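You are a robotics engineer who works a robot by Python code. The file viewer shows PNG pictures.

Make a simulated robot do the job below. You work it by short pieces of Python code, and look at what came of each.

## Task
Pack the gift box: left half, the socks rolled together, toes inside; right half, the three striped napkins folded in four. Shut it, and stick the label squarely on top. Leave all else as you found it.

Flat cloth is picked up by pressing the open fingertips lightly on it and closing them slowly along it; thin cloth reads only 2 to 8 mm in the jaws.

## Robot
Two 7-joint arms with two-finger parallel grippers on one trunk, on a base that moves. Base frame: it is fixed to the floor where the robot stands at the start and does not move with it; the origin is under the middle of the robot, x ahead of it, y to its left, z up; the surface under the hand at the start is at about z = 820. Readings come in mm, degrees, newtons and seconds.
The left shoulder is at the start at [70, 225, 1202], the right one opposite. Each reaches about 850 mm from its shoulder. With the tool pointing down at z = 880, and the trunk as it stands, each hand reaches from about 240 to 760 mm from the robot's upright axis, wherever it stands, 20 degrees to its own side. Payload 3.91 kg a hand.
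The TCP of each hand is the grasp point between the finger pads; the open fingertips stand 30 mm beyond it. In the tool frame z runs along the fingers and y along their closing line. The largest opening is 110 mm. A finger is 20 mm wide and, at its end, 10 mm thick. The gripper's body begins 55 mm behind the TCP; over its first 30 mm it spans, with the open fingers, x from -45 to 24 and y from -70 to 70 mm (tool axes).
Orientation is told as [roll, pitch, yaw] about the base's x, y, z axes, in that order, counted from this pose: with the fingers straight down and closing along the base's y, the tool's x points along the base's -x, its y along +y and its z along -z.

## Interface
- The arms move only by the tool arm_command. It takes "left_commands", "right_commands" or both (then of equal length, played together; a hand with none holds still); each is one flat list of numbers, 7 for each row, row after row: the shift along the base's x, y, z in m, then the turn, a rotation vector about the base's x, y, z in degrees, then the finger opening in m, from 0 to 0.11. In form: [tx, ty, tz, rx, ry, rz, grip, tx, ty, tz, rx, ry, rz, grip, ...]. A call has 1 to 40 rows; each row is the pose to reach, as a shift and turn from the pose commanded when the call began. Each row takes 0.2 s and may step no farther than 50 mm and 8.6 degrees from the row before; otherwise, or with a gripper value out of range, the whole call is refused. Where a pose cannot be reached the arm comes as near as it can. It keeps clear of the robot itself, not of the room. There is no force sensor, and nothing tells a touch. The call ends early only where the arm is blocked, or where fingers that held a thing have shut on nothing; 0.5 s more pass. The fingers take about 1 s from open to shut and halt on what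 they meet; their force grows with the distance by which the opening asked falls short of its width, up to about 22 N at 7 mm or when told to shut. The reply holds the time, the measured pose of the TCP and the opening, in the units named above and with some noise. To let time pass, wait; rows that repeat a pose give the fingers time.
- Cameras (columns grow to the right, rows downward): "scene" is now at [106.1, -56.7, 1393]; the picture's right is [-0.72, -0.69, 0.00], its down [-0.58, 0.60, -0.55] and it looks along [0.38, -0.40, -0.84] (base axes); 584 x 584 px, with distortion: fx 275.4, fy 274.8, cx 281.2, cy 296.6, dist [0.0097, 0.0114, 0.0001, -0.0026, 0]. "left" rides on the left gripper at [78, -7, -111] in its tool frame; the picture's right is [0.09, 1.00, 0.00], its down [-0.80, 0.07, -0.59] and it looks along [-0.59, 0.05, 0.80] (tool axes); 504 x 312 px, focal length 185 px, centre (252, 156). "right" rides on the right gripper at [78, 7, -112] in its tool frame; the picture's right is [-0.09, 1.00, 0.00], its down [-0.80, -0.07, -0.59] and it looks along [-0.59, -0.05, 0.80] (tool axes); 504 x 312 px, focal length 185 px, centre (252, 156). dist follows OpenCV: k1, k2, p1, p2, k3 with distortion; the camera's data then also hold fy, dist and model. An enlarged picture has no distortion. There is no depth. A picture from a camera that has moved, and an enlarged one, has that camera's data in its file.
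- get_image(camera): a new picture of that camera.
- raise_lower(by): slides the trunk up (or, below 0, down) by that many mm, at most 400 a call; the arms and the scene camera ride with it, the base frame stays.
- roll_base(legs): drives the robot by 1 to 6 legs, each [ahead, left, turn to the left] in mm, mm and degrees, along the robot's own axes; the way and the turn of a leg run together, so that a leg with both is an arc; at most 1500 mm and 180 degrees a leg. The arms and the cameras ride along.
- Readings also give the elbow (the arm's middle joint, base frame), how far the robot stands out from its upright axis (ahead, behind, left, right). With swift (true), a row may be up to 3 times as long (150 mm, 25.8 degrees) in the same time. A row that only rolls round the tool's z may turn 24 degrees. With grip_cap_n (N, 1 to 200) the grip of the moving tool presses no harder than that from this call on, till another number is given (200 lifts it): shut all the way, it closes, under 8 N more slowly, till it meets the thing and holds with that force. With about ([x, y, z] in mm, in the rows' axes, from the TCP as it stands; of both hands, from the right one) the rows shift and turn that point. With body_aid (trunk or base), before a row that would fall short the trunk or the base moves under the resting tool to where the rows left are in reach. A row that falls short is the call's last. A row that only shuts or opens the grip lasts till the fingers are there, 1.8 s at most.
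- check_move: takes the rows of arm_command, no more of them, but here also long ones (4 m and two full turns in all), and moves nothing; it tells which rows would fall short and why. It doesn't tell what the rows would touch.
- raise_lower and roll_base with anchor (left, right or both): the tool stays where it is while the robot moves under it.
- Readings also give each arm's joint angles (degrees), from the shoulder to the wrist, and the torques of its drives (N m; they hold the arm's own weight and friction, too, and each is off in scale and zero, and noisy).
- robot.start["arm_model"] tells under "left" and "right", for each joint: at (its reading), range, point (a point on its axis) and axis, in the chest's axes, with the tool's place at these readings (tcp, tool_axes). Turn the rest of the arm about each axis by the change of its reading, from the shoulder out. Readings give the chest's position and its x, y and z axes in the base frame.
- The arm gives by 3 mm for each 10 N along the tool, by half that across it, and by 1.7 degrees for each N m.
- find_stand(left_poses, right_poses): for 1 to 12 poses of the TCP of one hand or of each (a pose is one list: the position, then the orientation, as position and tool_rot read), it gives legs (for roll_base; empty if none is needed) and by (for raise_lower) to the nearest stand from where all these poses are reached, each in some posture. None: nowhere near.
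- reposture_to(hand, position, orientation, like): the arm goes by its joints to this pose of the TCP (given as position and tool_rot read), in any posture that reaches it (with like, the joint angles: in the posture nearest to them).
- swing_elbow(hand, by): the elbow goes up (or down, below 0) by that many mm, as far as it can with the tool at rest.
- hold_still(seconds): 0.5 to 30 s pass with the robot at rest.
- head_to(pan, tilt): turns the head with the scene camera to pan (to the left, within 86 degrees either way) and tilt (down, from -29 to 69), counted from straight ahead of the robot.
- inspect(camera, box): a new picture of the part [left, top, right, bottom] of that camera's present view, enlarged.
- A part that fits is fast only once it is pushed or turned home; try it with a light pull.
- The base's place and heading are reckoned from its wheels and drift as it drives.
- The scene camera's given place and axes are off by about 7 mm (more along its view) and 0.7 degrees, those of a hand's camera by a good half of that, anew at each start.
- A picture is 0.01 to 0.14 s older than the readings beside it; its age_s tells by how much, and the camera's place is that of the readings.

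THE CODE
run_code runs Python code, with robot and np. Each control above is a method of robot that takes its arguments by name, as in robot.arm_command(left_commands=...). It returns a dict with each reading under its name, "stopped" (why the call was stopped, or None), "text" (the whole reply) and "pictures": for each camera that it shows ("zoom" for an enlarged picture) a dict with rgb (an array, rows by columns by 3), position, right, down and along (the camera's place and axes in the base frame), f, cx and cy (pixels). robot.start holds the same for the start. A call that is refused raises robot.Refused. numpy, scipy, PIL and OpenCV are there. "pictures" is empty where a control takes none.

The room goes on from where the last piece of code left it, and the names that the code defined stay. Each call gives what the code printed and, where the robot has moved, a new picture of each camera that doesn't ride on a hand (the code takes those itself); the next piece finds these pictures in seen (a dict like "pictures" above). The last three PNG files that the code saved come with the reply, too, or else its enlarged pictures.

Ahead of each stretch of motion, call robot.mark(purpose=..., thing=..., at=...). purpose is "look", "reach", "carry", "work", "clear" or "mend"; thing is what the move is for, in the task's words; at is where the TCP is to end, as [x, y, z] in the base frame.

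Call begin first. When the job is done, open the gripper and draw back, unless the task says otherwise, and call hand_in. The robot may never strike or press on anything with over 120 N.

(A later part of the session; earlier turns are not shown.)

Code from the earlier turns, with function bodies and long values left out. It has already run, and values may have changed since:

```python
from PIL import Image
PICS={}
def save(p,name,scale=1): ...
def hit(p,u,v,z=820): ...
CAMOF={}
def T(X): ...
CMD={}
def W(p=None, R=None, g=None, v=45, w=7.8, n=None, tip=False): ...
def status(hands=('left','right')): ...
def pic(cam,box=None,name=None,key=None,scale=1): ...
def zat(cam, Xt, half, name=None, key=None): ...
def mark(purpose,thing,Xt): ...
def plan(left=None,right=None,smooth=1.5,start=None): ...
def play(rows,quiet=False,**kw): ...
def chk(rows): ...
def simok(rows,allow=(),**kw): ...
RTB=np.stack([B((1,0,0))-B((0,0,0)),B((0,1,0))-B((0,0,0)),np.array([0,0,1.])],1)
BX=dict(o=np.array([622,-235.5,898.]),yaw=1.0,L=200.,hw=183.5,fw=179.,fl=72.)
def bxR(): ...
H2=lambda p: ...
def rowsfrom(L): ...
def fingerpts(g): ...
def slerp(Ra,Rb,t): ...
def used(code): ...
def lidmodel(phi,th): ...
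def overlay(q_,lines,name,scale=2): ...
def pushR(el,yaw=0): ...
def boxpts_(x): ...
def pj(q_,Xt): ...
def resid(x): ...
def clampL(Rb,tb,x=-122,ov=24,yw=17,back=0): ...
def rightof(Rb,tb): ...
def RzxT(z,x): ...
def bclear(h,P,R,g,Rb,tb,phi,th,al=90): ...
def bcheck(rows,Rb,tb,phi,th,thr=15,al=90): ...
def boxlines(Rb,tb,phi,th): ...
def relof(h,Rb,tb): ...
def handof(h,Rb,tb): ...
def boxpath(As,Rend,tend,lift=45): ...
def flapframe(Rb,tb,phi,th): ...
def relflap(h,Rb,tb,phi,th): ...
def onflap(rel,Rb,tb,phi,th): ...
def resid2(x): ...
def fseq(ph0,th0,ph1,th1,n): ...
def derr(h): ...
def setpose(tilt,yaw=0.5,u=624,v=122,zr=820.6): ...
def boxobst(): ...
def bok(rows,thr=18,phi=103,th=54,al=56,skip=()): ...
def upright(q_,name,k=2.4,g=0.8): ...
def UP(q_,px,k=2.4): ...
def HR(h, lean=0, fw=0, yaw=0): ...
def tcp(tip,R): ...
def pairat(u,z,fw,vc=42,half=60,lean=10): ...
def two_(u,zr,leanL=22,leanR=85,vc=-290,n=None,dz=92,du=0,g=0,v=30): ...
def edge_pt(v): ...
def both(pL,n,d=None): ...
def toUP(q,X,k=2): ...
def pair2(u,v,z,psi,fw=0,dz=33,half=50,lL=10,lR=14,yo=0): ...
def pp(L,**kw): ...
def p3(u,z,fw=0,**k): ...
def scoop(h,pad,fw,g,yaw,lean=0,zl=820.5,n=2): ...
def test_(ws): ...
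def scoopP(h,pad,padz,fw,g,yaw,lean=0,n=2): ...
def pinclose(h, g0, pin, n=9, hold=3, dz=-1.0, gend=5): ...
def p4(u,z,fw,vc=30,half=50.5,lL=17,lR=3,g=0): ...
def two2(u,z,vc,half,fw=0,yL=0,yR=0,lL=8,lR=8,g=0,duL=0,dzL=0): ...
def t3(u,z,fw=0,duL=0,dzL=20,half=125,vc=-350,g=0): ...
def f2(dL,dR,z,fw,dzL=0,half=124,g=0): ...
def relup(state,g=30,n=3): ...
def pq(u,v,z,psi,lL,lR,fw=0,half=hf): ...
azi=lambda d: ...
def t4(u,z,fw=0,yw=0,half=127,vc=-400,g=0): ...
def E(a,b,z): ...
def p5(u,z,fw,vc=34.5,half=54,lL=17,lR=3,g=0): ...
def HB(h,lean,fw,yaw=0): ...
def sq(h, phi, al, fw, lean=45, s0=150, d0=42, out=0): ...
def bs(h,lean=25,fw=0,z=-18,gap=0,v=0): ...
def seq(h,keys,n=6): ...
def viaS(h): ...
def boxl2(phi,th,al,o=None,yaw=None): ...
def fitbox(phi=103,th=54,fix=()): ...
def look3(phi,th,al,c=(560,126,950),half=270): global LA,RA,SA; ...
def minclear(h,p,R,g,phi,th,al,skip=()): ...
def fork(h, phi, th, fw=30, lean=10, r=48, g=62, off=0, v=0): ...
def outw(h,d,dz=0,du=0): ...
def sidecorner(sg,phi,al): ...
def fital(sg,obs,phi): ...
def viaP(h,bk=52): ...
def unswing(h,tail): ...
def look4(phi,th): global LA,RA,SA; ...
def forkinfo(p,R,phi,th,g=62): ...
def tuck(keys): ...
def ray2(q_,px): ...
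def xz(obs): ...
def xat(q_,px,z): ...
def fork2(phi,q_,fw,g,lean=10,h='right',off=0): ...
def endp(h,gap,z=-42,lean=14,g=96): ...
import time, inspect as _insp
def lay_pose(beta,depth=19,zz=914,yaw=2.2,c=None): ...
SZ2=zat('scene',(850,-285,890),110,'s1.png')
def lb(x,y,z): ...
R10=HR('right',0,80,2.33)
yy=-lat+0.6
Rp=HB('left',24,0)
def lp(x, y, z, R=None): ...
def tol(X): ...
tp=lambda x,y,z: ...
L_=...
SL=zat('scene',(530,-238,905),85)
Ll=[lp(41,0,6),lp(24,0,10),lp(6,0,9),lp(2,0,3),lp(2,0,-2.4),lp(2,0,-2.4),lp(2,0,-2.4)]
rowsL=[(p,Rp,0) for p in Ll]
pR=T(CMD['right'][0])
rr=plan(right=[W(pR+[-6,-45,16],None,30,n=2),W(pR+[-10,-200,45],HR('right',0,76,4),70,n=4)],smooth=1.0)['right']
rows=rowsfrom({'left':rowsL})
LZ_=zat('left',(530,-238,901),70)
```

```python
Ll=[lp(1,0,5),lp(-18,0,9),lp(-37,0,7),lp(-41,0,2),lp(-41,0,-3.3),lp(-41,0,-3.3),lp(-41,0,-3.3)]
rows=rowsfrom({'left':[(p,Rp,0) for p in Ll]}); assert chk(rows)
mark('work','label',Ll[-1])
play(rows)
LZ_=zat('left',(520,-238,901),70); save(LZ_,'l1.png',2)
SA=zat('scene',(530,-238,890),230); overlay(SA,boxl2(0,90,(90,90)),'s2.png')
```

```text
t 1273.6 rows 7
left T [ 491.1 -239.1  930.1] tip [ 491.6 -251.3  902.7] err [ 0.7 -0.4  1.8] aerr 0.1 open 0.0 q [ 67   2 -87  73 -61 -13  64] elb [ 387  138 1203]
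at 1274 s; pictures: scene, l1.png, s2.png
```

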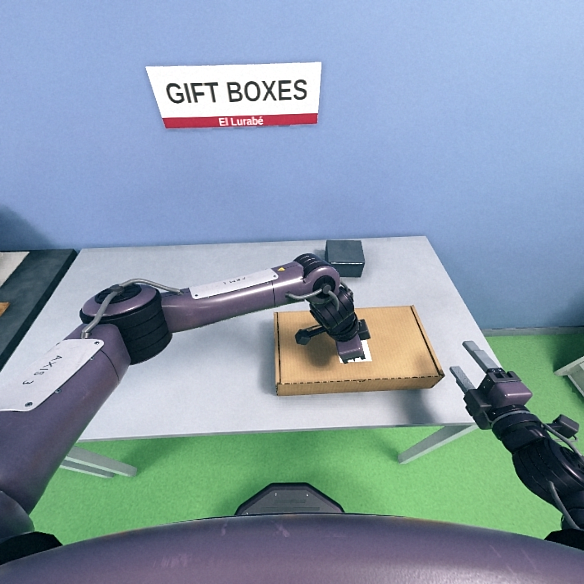

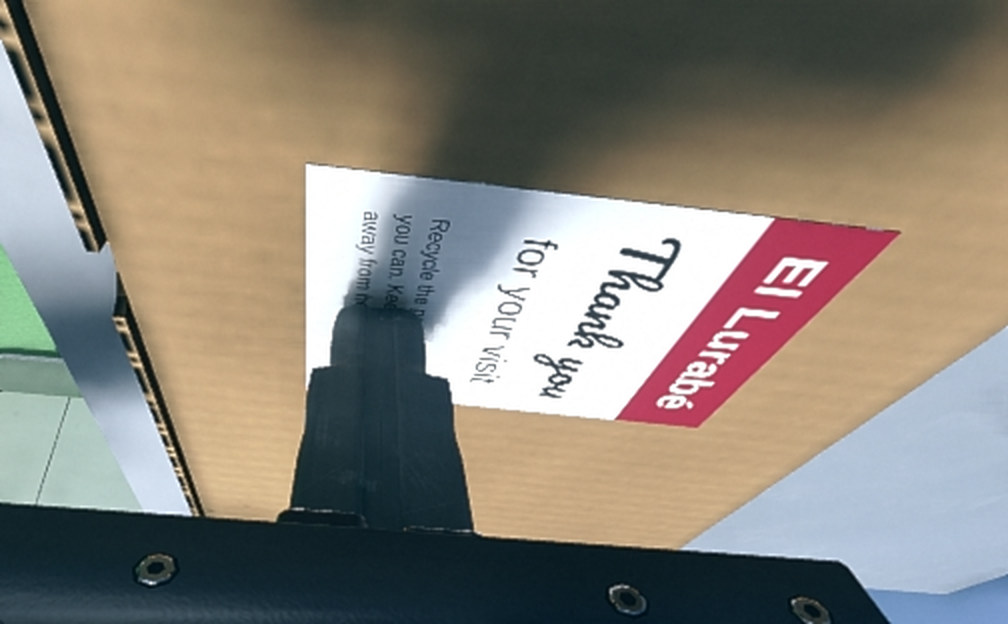

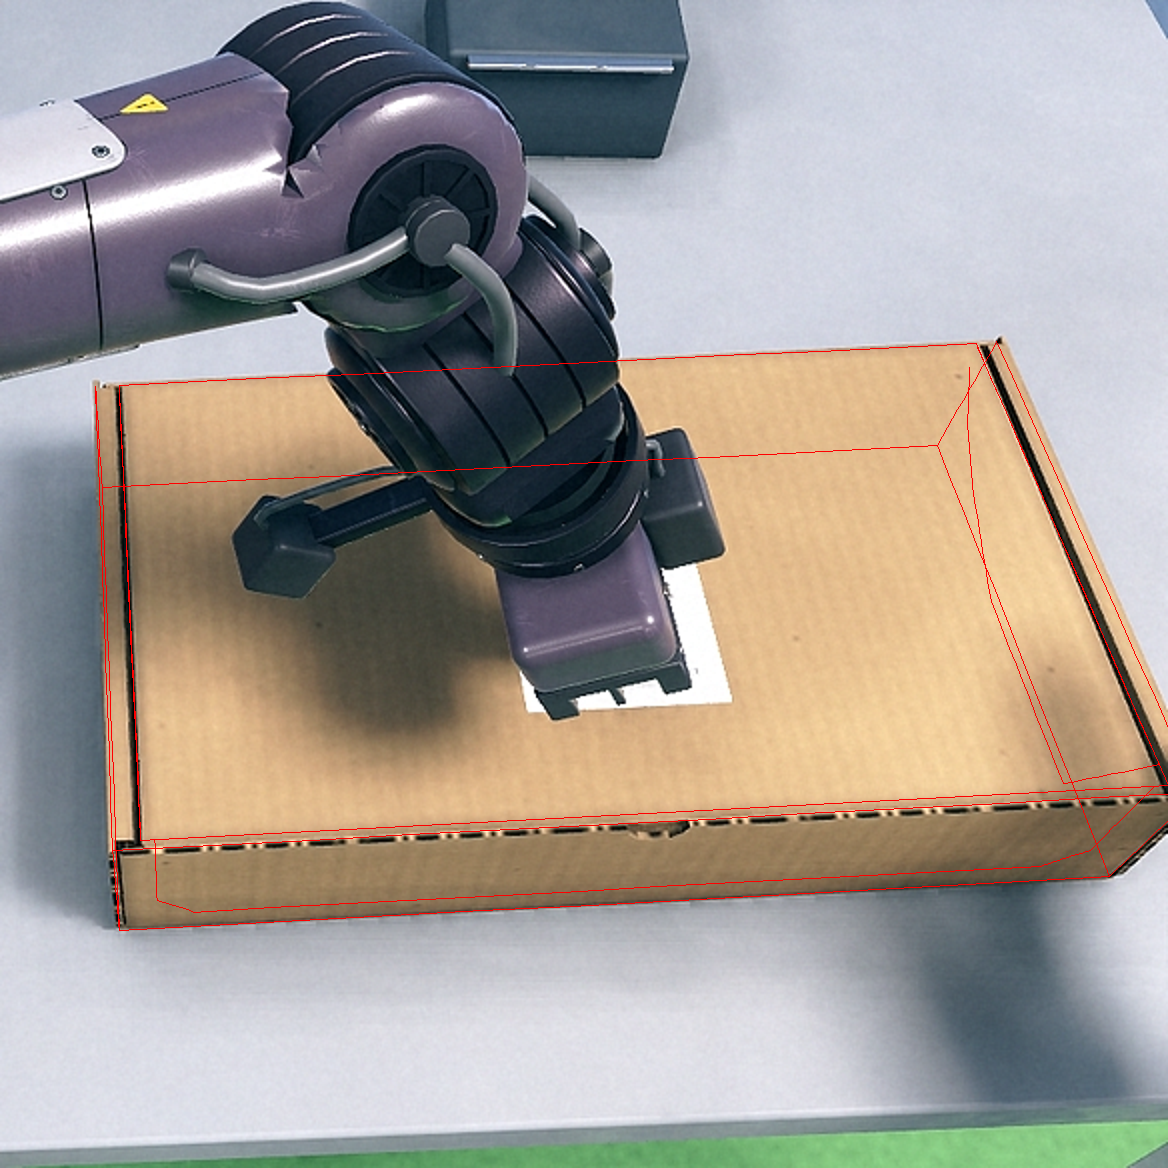

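```python
Rq=HB('left',24,1.4)
q_=lambda x,y,z: lp(x,y,z,Rq)
L_=[(q_(-40,-1,5),Rp,0),(q_(-32,-6,12),Rq,26),(q_(-18,-15,14),Rq,54),(q_(-6,-23,13),Rq,80),(q_(0,-27,9),Rq,80),(q_(0,-27,3),Rq,80),(q_(0,-27,-3.1),Rq,80),(q_(0,-27,-3.1),Rq,80),(q_(0,-27,-3.1),Rq,80)]
rows=rowsfrom({'left':L_}); simok(rows)
mark('work','label',L_[-1][0])
play(rows)
LZ_=zat('left',(530,-238,901),80); save(LZ_,'l1.png',2)
L_=[(q_(0,-26,5),Rq,80),(q_(0,-10,10),Rq,80),(q_(0,12,10),Rq,80),(q_(0,26,7),Rq,80),(q_(0,27,2),Rq,80),(q_(0,27,-3.1),Rq,80),(q_(0,27,-3.1),Rq,80),(q_(0,27,-3.1),Rq,80)]
rows=rowsfrom({'left':L_}); assert chk(rows)
mark('work','label',L_[-1][0])
play(rows)
LZ_=zat('left',(530,-238,901),80); save(LZ_,'l2.png',2)
```

```text
left rows 9 ikerr 0.0 qmin [ 68  -7 -91  56 -61 -12  59] qmax [ 72   2 -88  72 -58  -6  64] 
   near {}
t 1275.5 rows 9
left T [ 532.  -265.3  930.9] tip [ 533.1 -277.5  903.5] err [ 0.3 -1.3  2.4] aerr 0.1 open 79.4 q [ 69  -6 -88  57 -60  -9  58] elb [ 387   95 1216]
t 1277.2 rows 8
left T [ 530.2 -211.3  931. ] tip [ 531.3 -223.5  903.6] err [ 0.6 -1.3  2.5] aerr 0.2 open 79.4 q [ 69   5 -88  69 -60  -9  59] elb [ 390  151 1212]
at 1277 s; pictures: scene, l1.png, l2.png
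```

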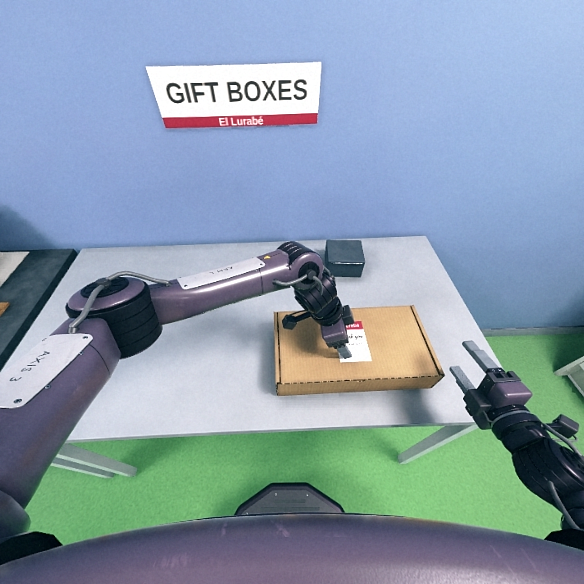

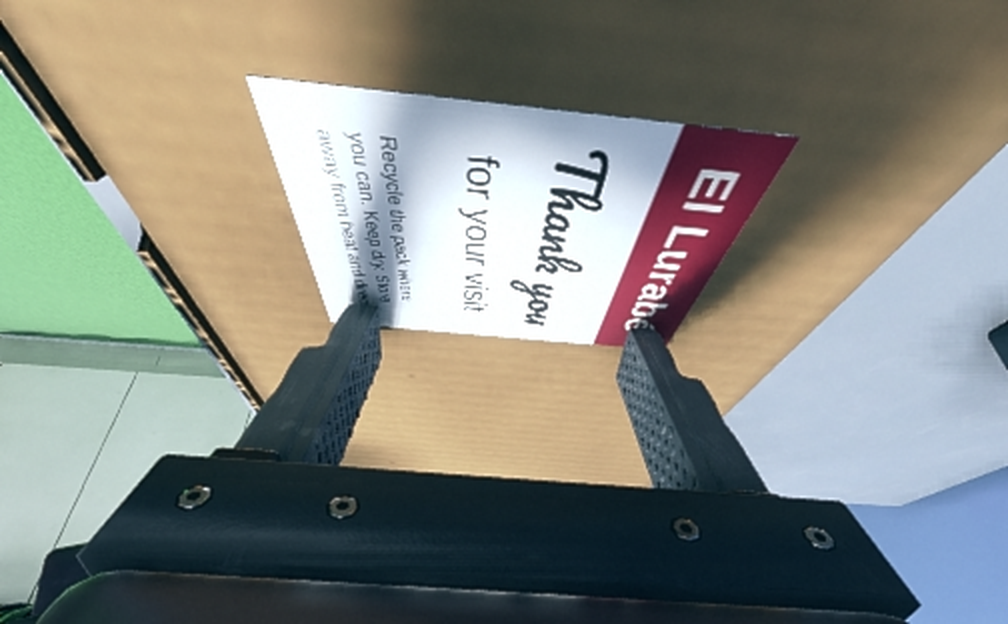

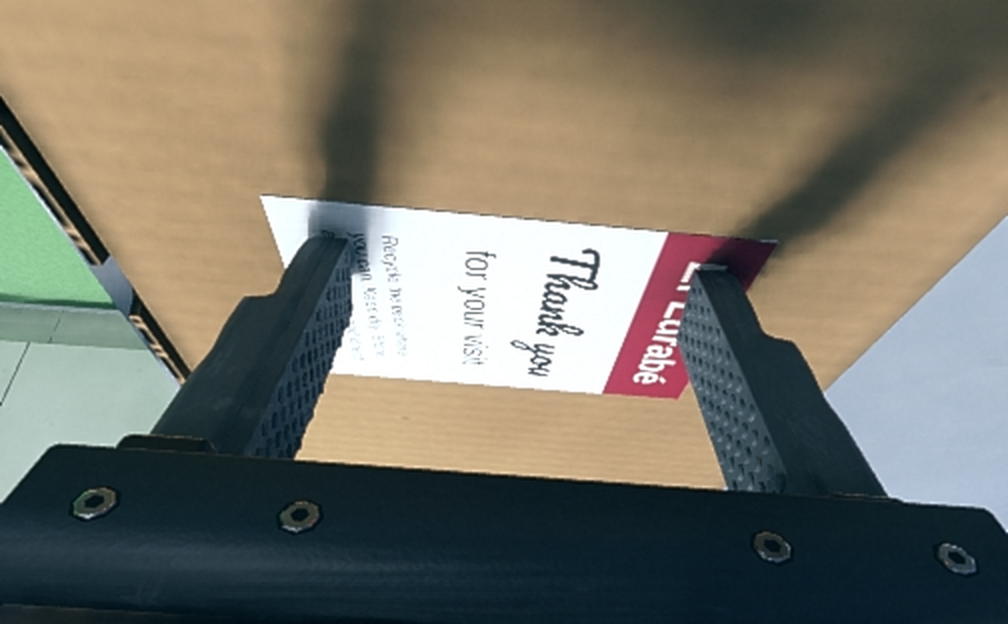

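```python
pL=T(CMD['left'][0]); pR=T(CMD['right'][0])
rows=plan(left=[W(pL+[0,8,25],n=1.5),W(pL+[-15,130,85],Rp,90,n=3.5),W(pL+[-40,300,110],HB('left',16,0),96,n=4)],
          right=[W(pR+[0,-12,8],n=1.5),W(pR+[-4,-70,36],HR('right',0,74,3),80,n=3.5),W(pR+[-6,-130,60],HR('right',0,70,2),96,n=4)],smooth=1.5)
simok(rows)
mark('clear','gift box',pL+[-40,300,110])
play(rows)
SA=zat('scene',(530,-242,890),250); save(SA,'s2.png',2)
SL=zat('scene',(530,-240,901),85); save(SL,'s1.png',2)
print('left, right clearance',[round(min(bclear(h,*CMD[h],bxR(),BX['o'],0,90,90).values())) for h in ('left','right')])
```

```text
left rows 11 ikerr 0.0 qmin [ 69   5 -99  69 -70  -9  58] qmax [ 93  54 -87 110 -60   8  65] 
   near {}
right rows 11 ikerr 0.0 qmin [ -6  88 -78 114  59  -8 -28] qmax [  0 111 -73 118  65  -4  -2] 
   near {}
t 1280.5 rows 11
left T [ 489.8   89.  1038.9] tip [ 490.3   80.8 1010.1] err [ 0.3 -0.9  0.4] aerr 0.2 open 96.4 q [ 88  55 -92 110 -73   6  58] elb [ 296  381 1314]
right T [ 416.  -579.9 1035. ] tip [ 444.2 -578.7 1024.8] err [-0.2 -0.1 -0.2] aerr 0.3 open 95.5 q [ -6 111 -75 114  62  -4  -2] elb [ 123 -592 1409]
left, right clearance [165, 149]
at 1281 s; pictures: scene, s2.png, s1.png
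```

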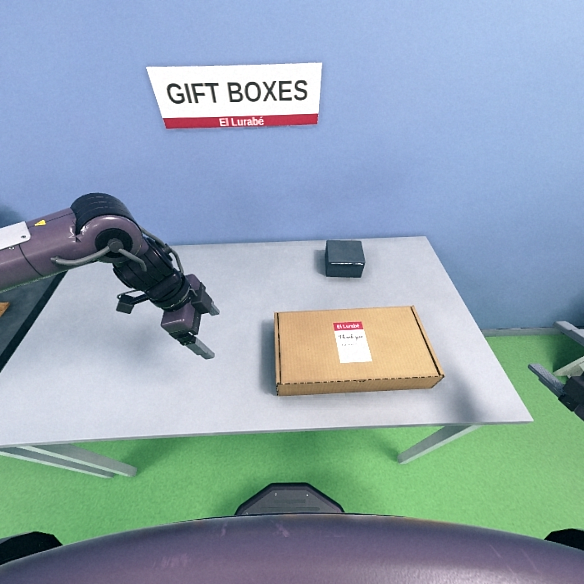

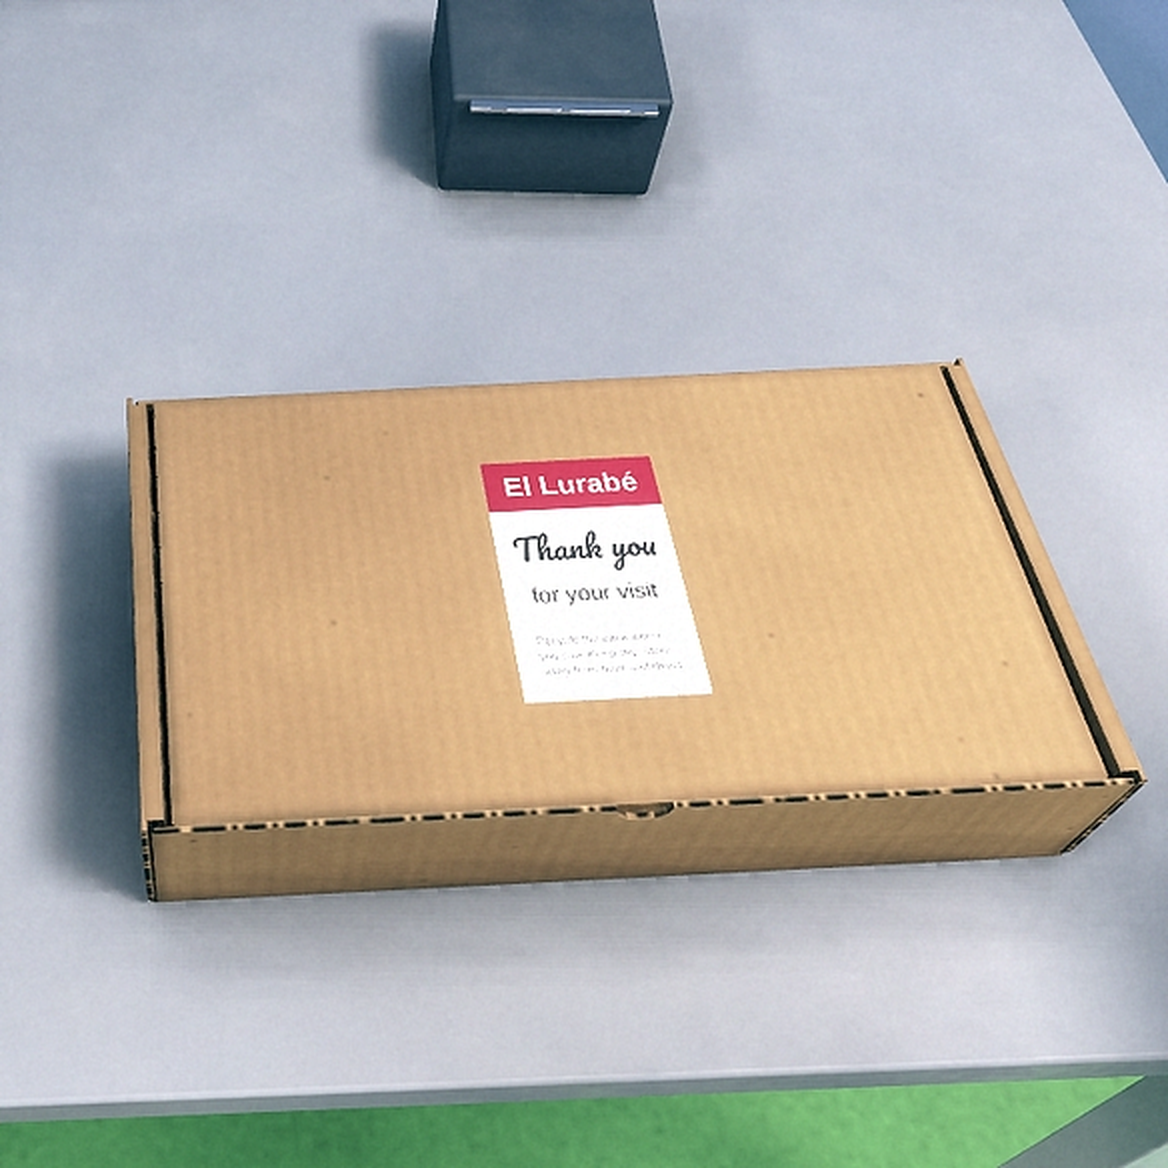

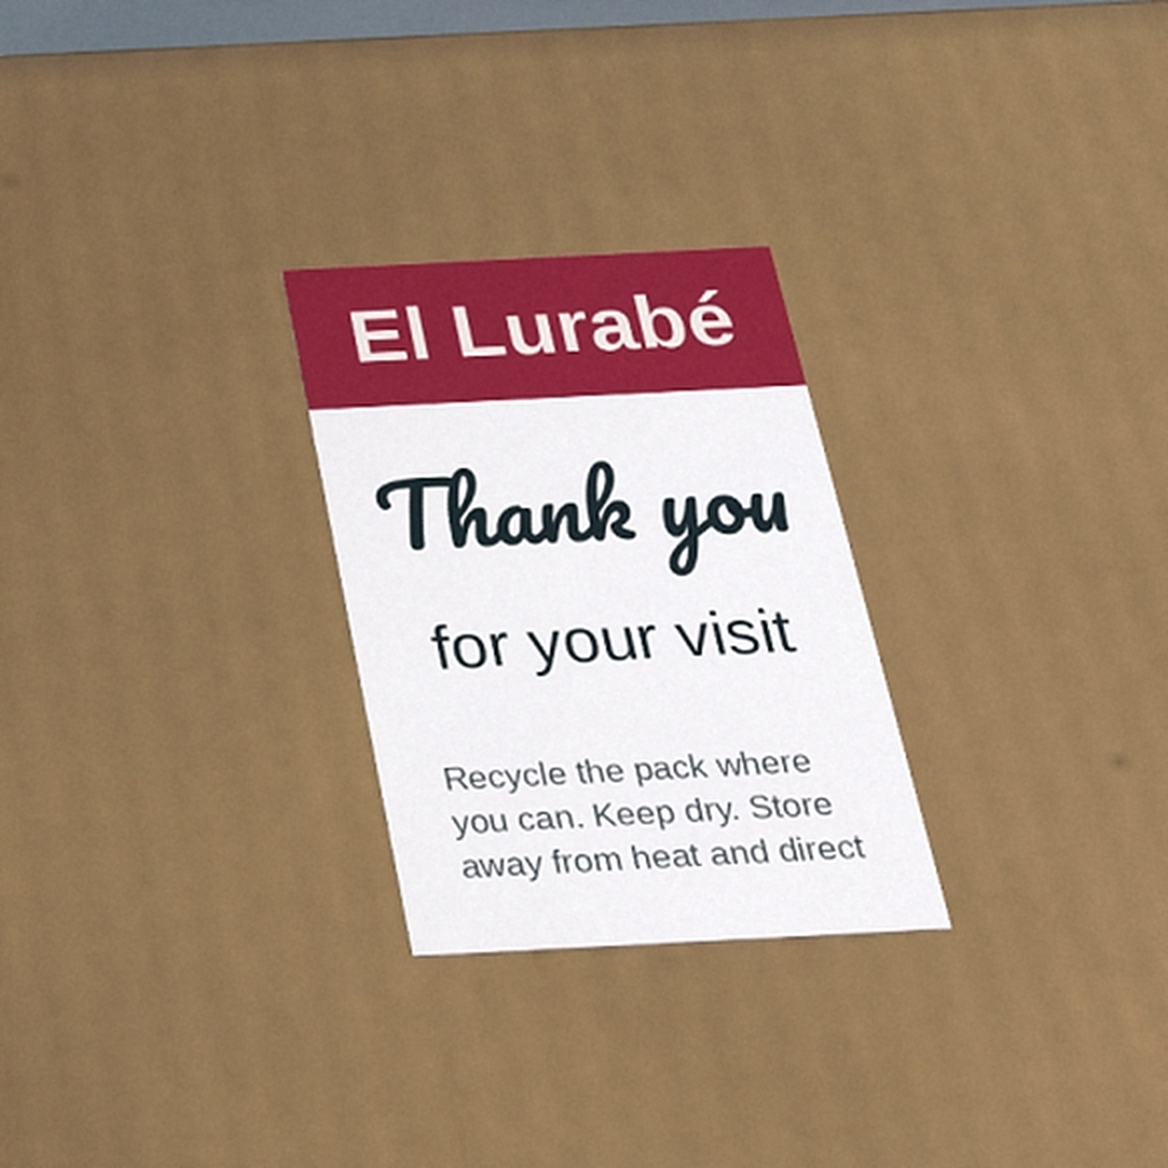

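```python
lid=np.array([T(hit(SA,*H2(p),901))[:2] for p in ((154,404),(940,367),(1111,779),(171,827))])
lab=np.array([T(hit(SA,*H2(p),901))[:2] for p in ((481,464),(650,456),(713,694),(524,703))])
def yawof(Q):
    e=(Q[0]+Q[3]-Q[1]-Q[2])/2; d=(Q[0]+Q[1]-Q[2]-Q[3])/2
    return np.degrees(np.arctan2(-e[0],e[1])).round(2),np.degrees(np.arctan2(d[1],d[0])).round(2)
print('lid',lid.mean(0).round(1),yawof(lid),'label',lab.mean(0).round(1),yawof(lab))
print('holder base',T(hit(SA,*H2((440,190)),820)).round(1),T(hit(SA,*H2((648,195)),820)).round(1),'before',T(hit(SZ2,105,461,820)).round(1),T(hit(SZ2,406,468,820)).round(1))
Image.fromarray(robot.start['pictures']['scene']['rgb']).resize((1168,1168),Image.BICUBIC).save('st.png')
time.sleep(2)
q=pic('scene',None,'s0.png',scale=2)
LA=zat('left',(530,-150,880),170); save(LA,'l1.png',2)
```

```text
lid [ 529.4 -242. ] (np.float64(2.21), np.float64(1.6)) label [ 530.4 -241.8] (np.float64(2.12), np.float64(1.39))
holder base [ 832.4 -220.4  820. ] [ 825.7 -339.4  820. ] before [ 831.4 -219.9  820. ] [ 825.  -337.7  820. ]
at 1281 s; pictures: st.png, s0.png, l1.png
```

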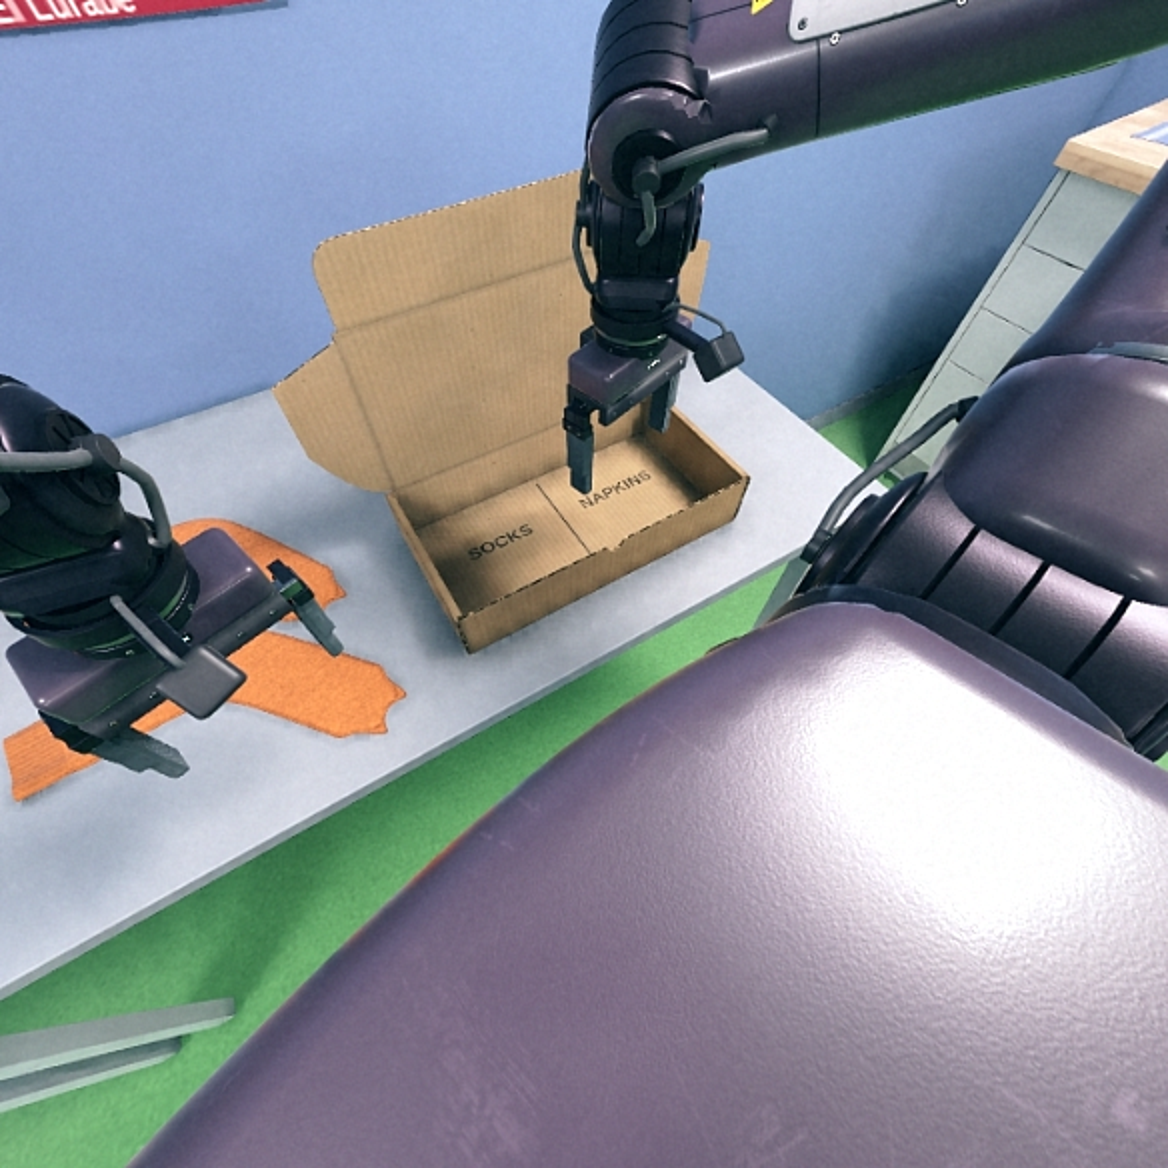

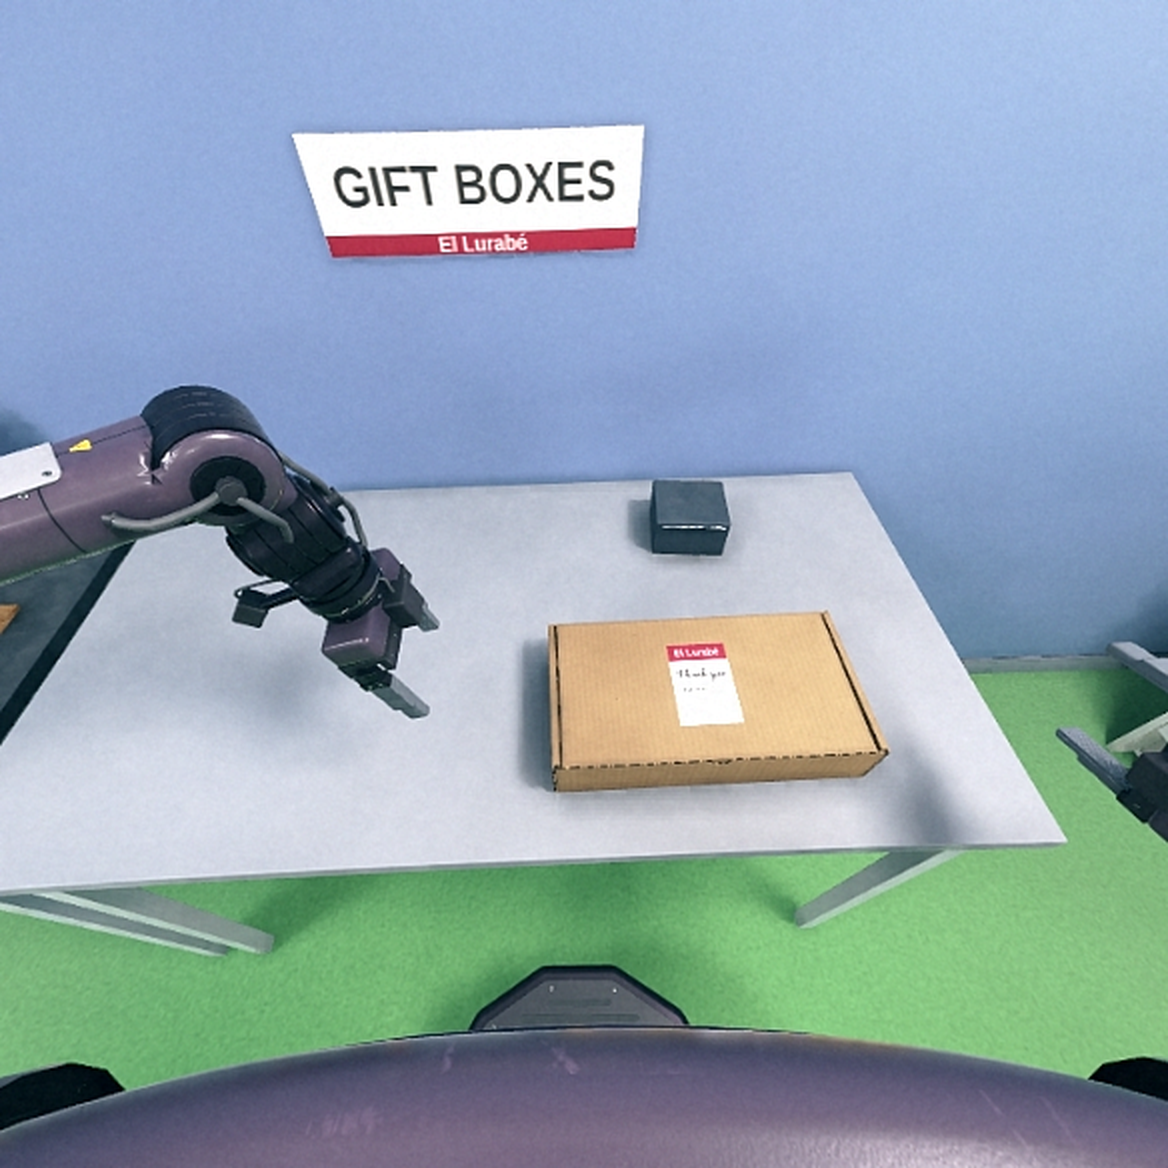

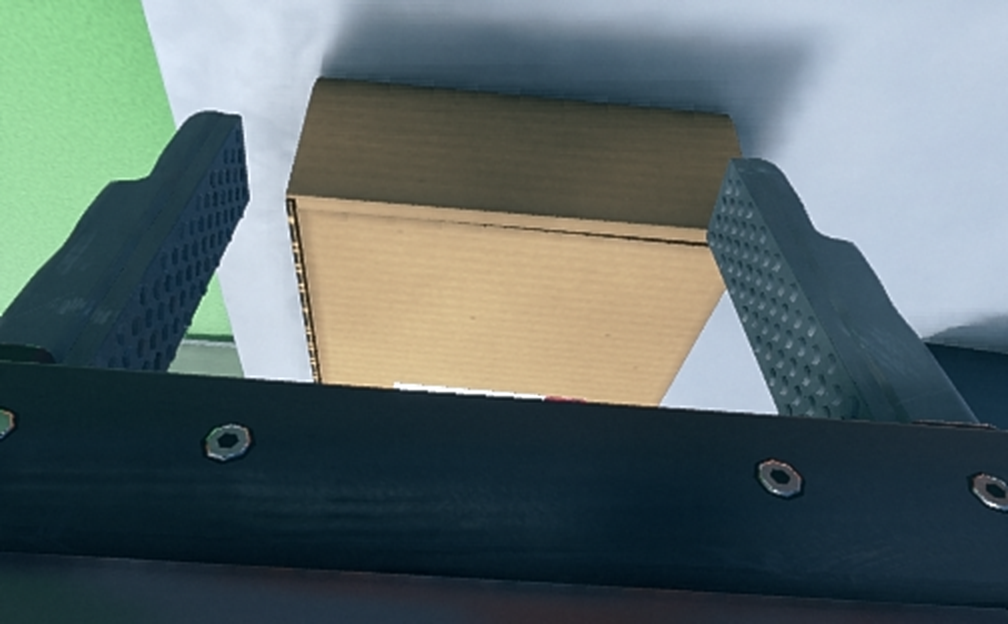

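```python
ks=[k for k in PICS if CAMOF.get(k)=='scene' and PICS[k]['f']<300]
info=[(k,round(float(np.degrees(np.arctan2(*(RTB.T@np.array(PICS[k]['along']))[[1,0]])))),T(np.array(PICS[k]['position'])).round().astype(int).tolist()) for k in ks]
sel=[x for x in info if x[1]<-35 or x[2][1]<-600]
print(len(ks),len(sel),sel[:6],sel[-8:])
if sel:
    pick=[sel[0],sel[min(2,len(sel)-1)],sel[max(0,len(sel)-4)],sel[-1]]
    im=Image.new('RGB',(1168,1168))
    for i,x in enumerate(pick): im.paste(Image.fromarray(PICS[x[0]]['rgb']),((i%2)*584,(i//2)*584))
    im.save('old.png')
```

```text
289 0 [] []
at 1281 s; pictures: none, as the robot has not moved
```

```python
import itertools
g=[(key,[x[0] for x in grp]) for key,grp in itertools.groupby(info,key=lambda x:(round(x[1]/15)*15,round(x[2][0]/150)*150,round(x[2][1]/150)*150))]
for key,l in g: print(key,l[0],l[-1],len(l))
print(len(PICS),list(PICS)[:12])
```

```text
(-30, 150, 0) s0 s0 1
(30, 150, 0) s1 s1 1
(0, 150, 0) s2 s2 1
(0, 300, 150) p8 p61 9
(15, 150, 150) p67 p165 30
(0, 150, -300) p168 p188 7
(0, 300, 300) p192 p305 19
(0, 150, 300) p307 p321 5
(0, 300, 300) p324 p324 1
(0, 300, 150) p327 p415 22
(0, 300, -300) p419 p440 6
(0, 300, 300) p442 p519 21
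(0, 300, -300) p523 p539 5
(0, 300, 300) p541 p645 31
(0, 300, -300) p649 p673 9
(0, 150, -300) p677 p723 2
(0, 150, 150) p733 p774 3
(0, 300, -150) p778 p786 2
(0, 300, -300) p789 p879 15
(0, 150, -150) p909 p913 2
(0, 150, -450) p919 p967 10
(0, 300, -300) p979 p1001 4
(0, 300, 0) p1003 p1015 4
(0, 150, -450) p1018 p1042 3
(0, 150, -300) p1044 p1102 12
(0, 300, 0) p1106 p1117 4
(0, 150, -450) p1119 p1185 12
(0, 300, 0) p1189 p1201 4
(0, 150, 150) p1203 p1295 27
(0, 150, -150) p1297 p1359 17
1380 ['s0', 'l0', 'r0', 'z0', 's1', 'z1', 'z2', 's2', 'z3', 'z4', 'z5', 'tip_left_150']
at 1281 s; pictures: none, as the robot has not moved
```

```python
im=Image.new('RGB',(1168,1168))
for i,a in enumerate([PICS['s1']['rgb'],PICS['s2']['rgb'],PICS['p1203']['rgb'],q['rgb']]): im.paste(Image.fromarray(a),((i%2)*584,(i//2)*584))
im.save('old.png'); status()
```

```text
left T [ 489.8   89.  1038.9] tip [ 490.3   80.8 1010.1] err [ 0.3 -0.9  0.4] aerr 0.2 open 96.4 q [ 88  55 -92 110 -73   6  58] elb [ 296  381 1314]
right T [ 416.  -579.9 1035. ] tip [ 444.2 -578.7 1024.8] err [-0.2 -0.1 -0.2] aerr 0.3 open 95.5 q [ -6 111 -75 114  62  -4  -2] elb [ 123 -592 1409]
at 1281 s; pictures: old.png
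```

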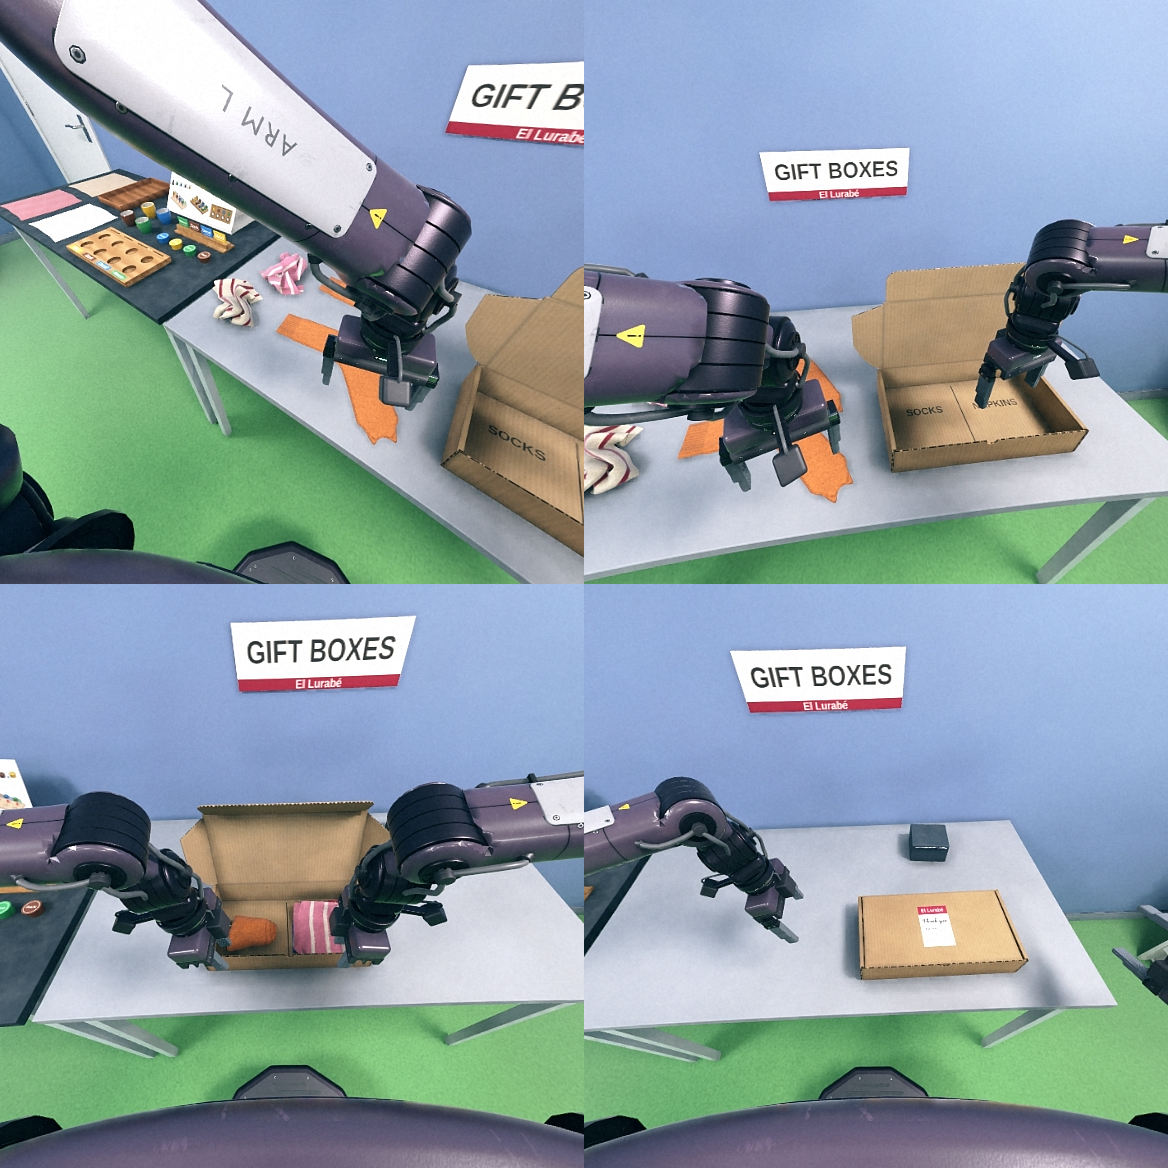

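Request:
hand_in()

```text
Handed in.
```

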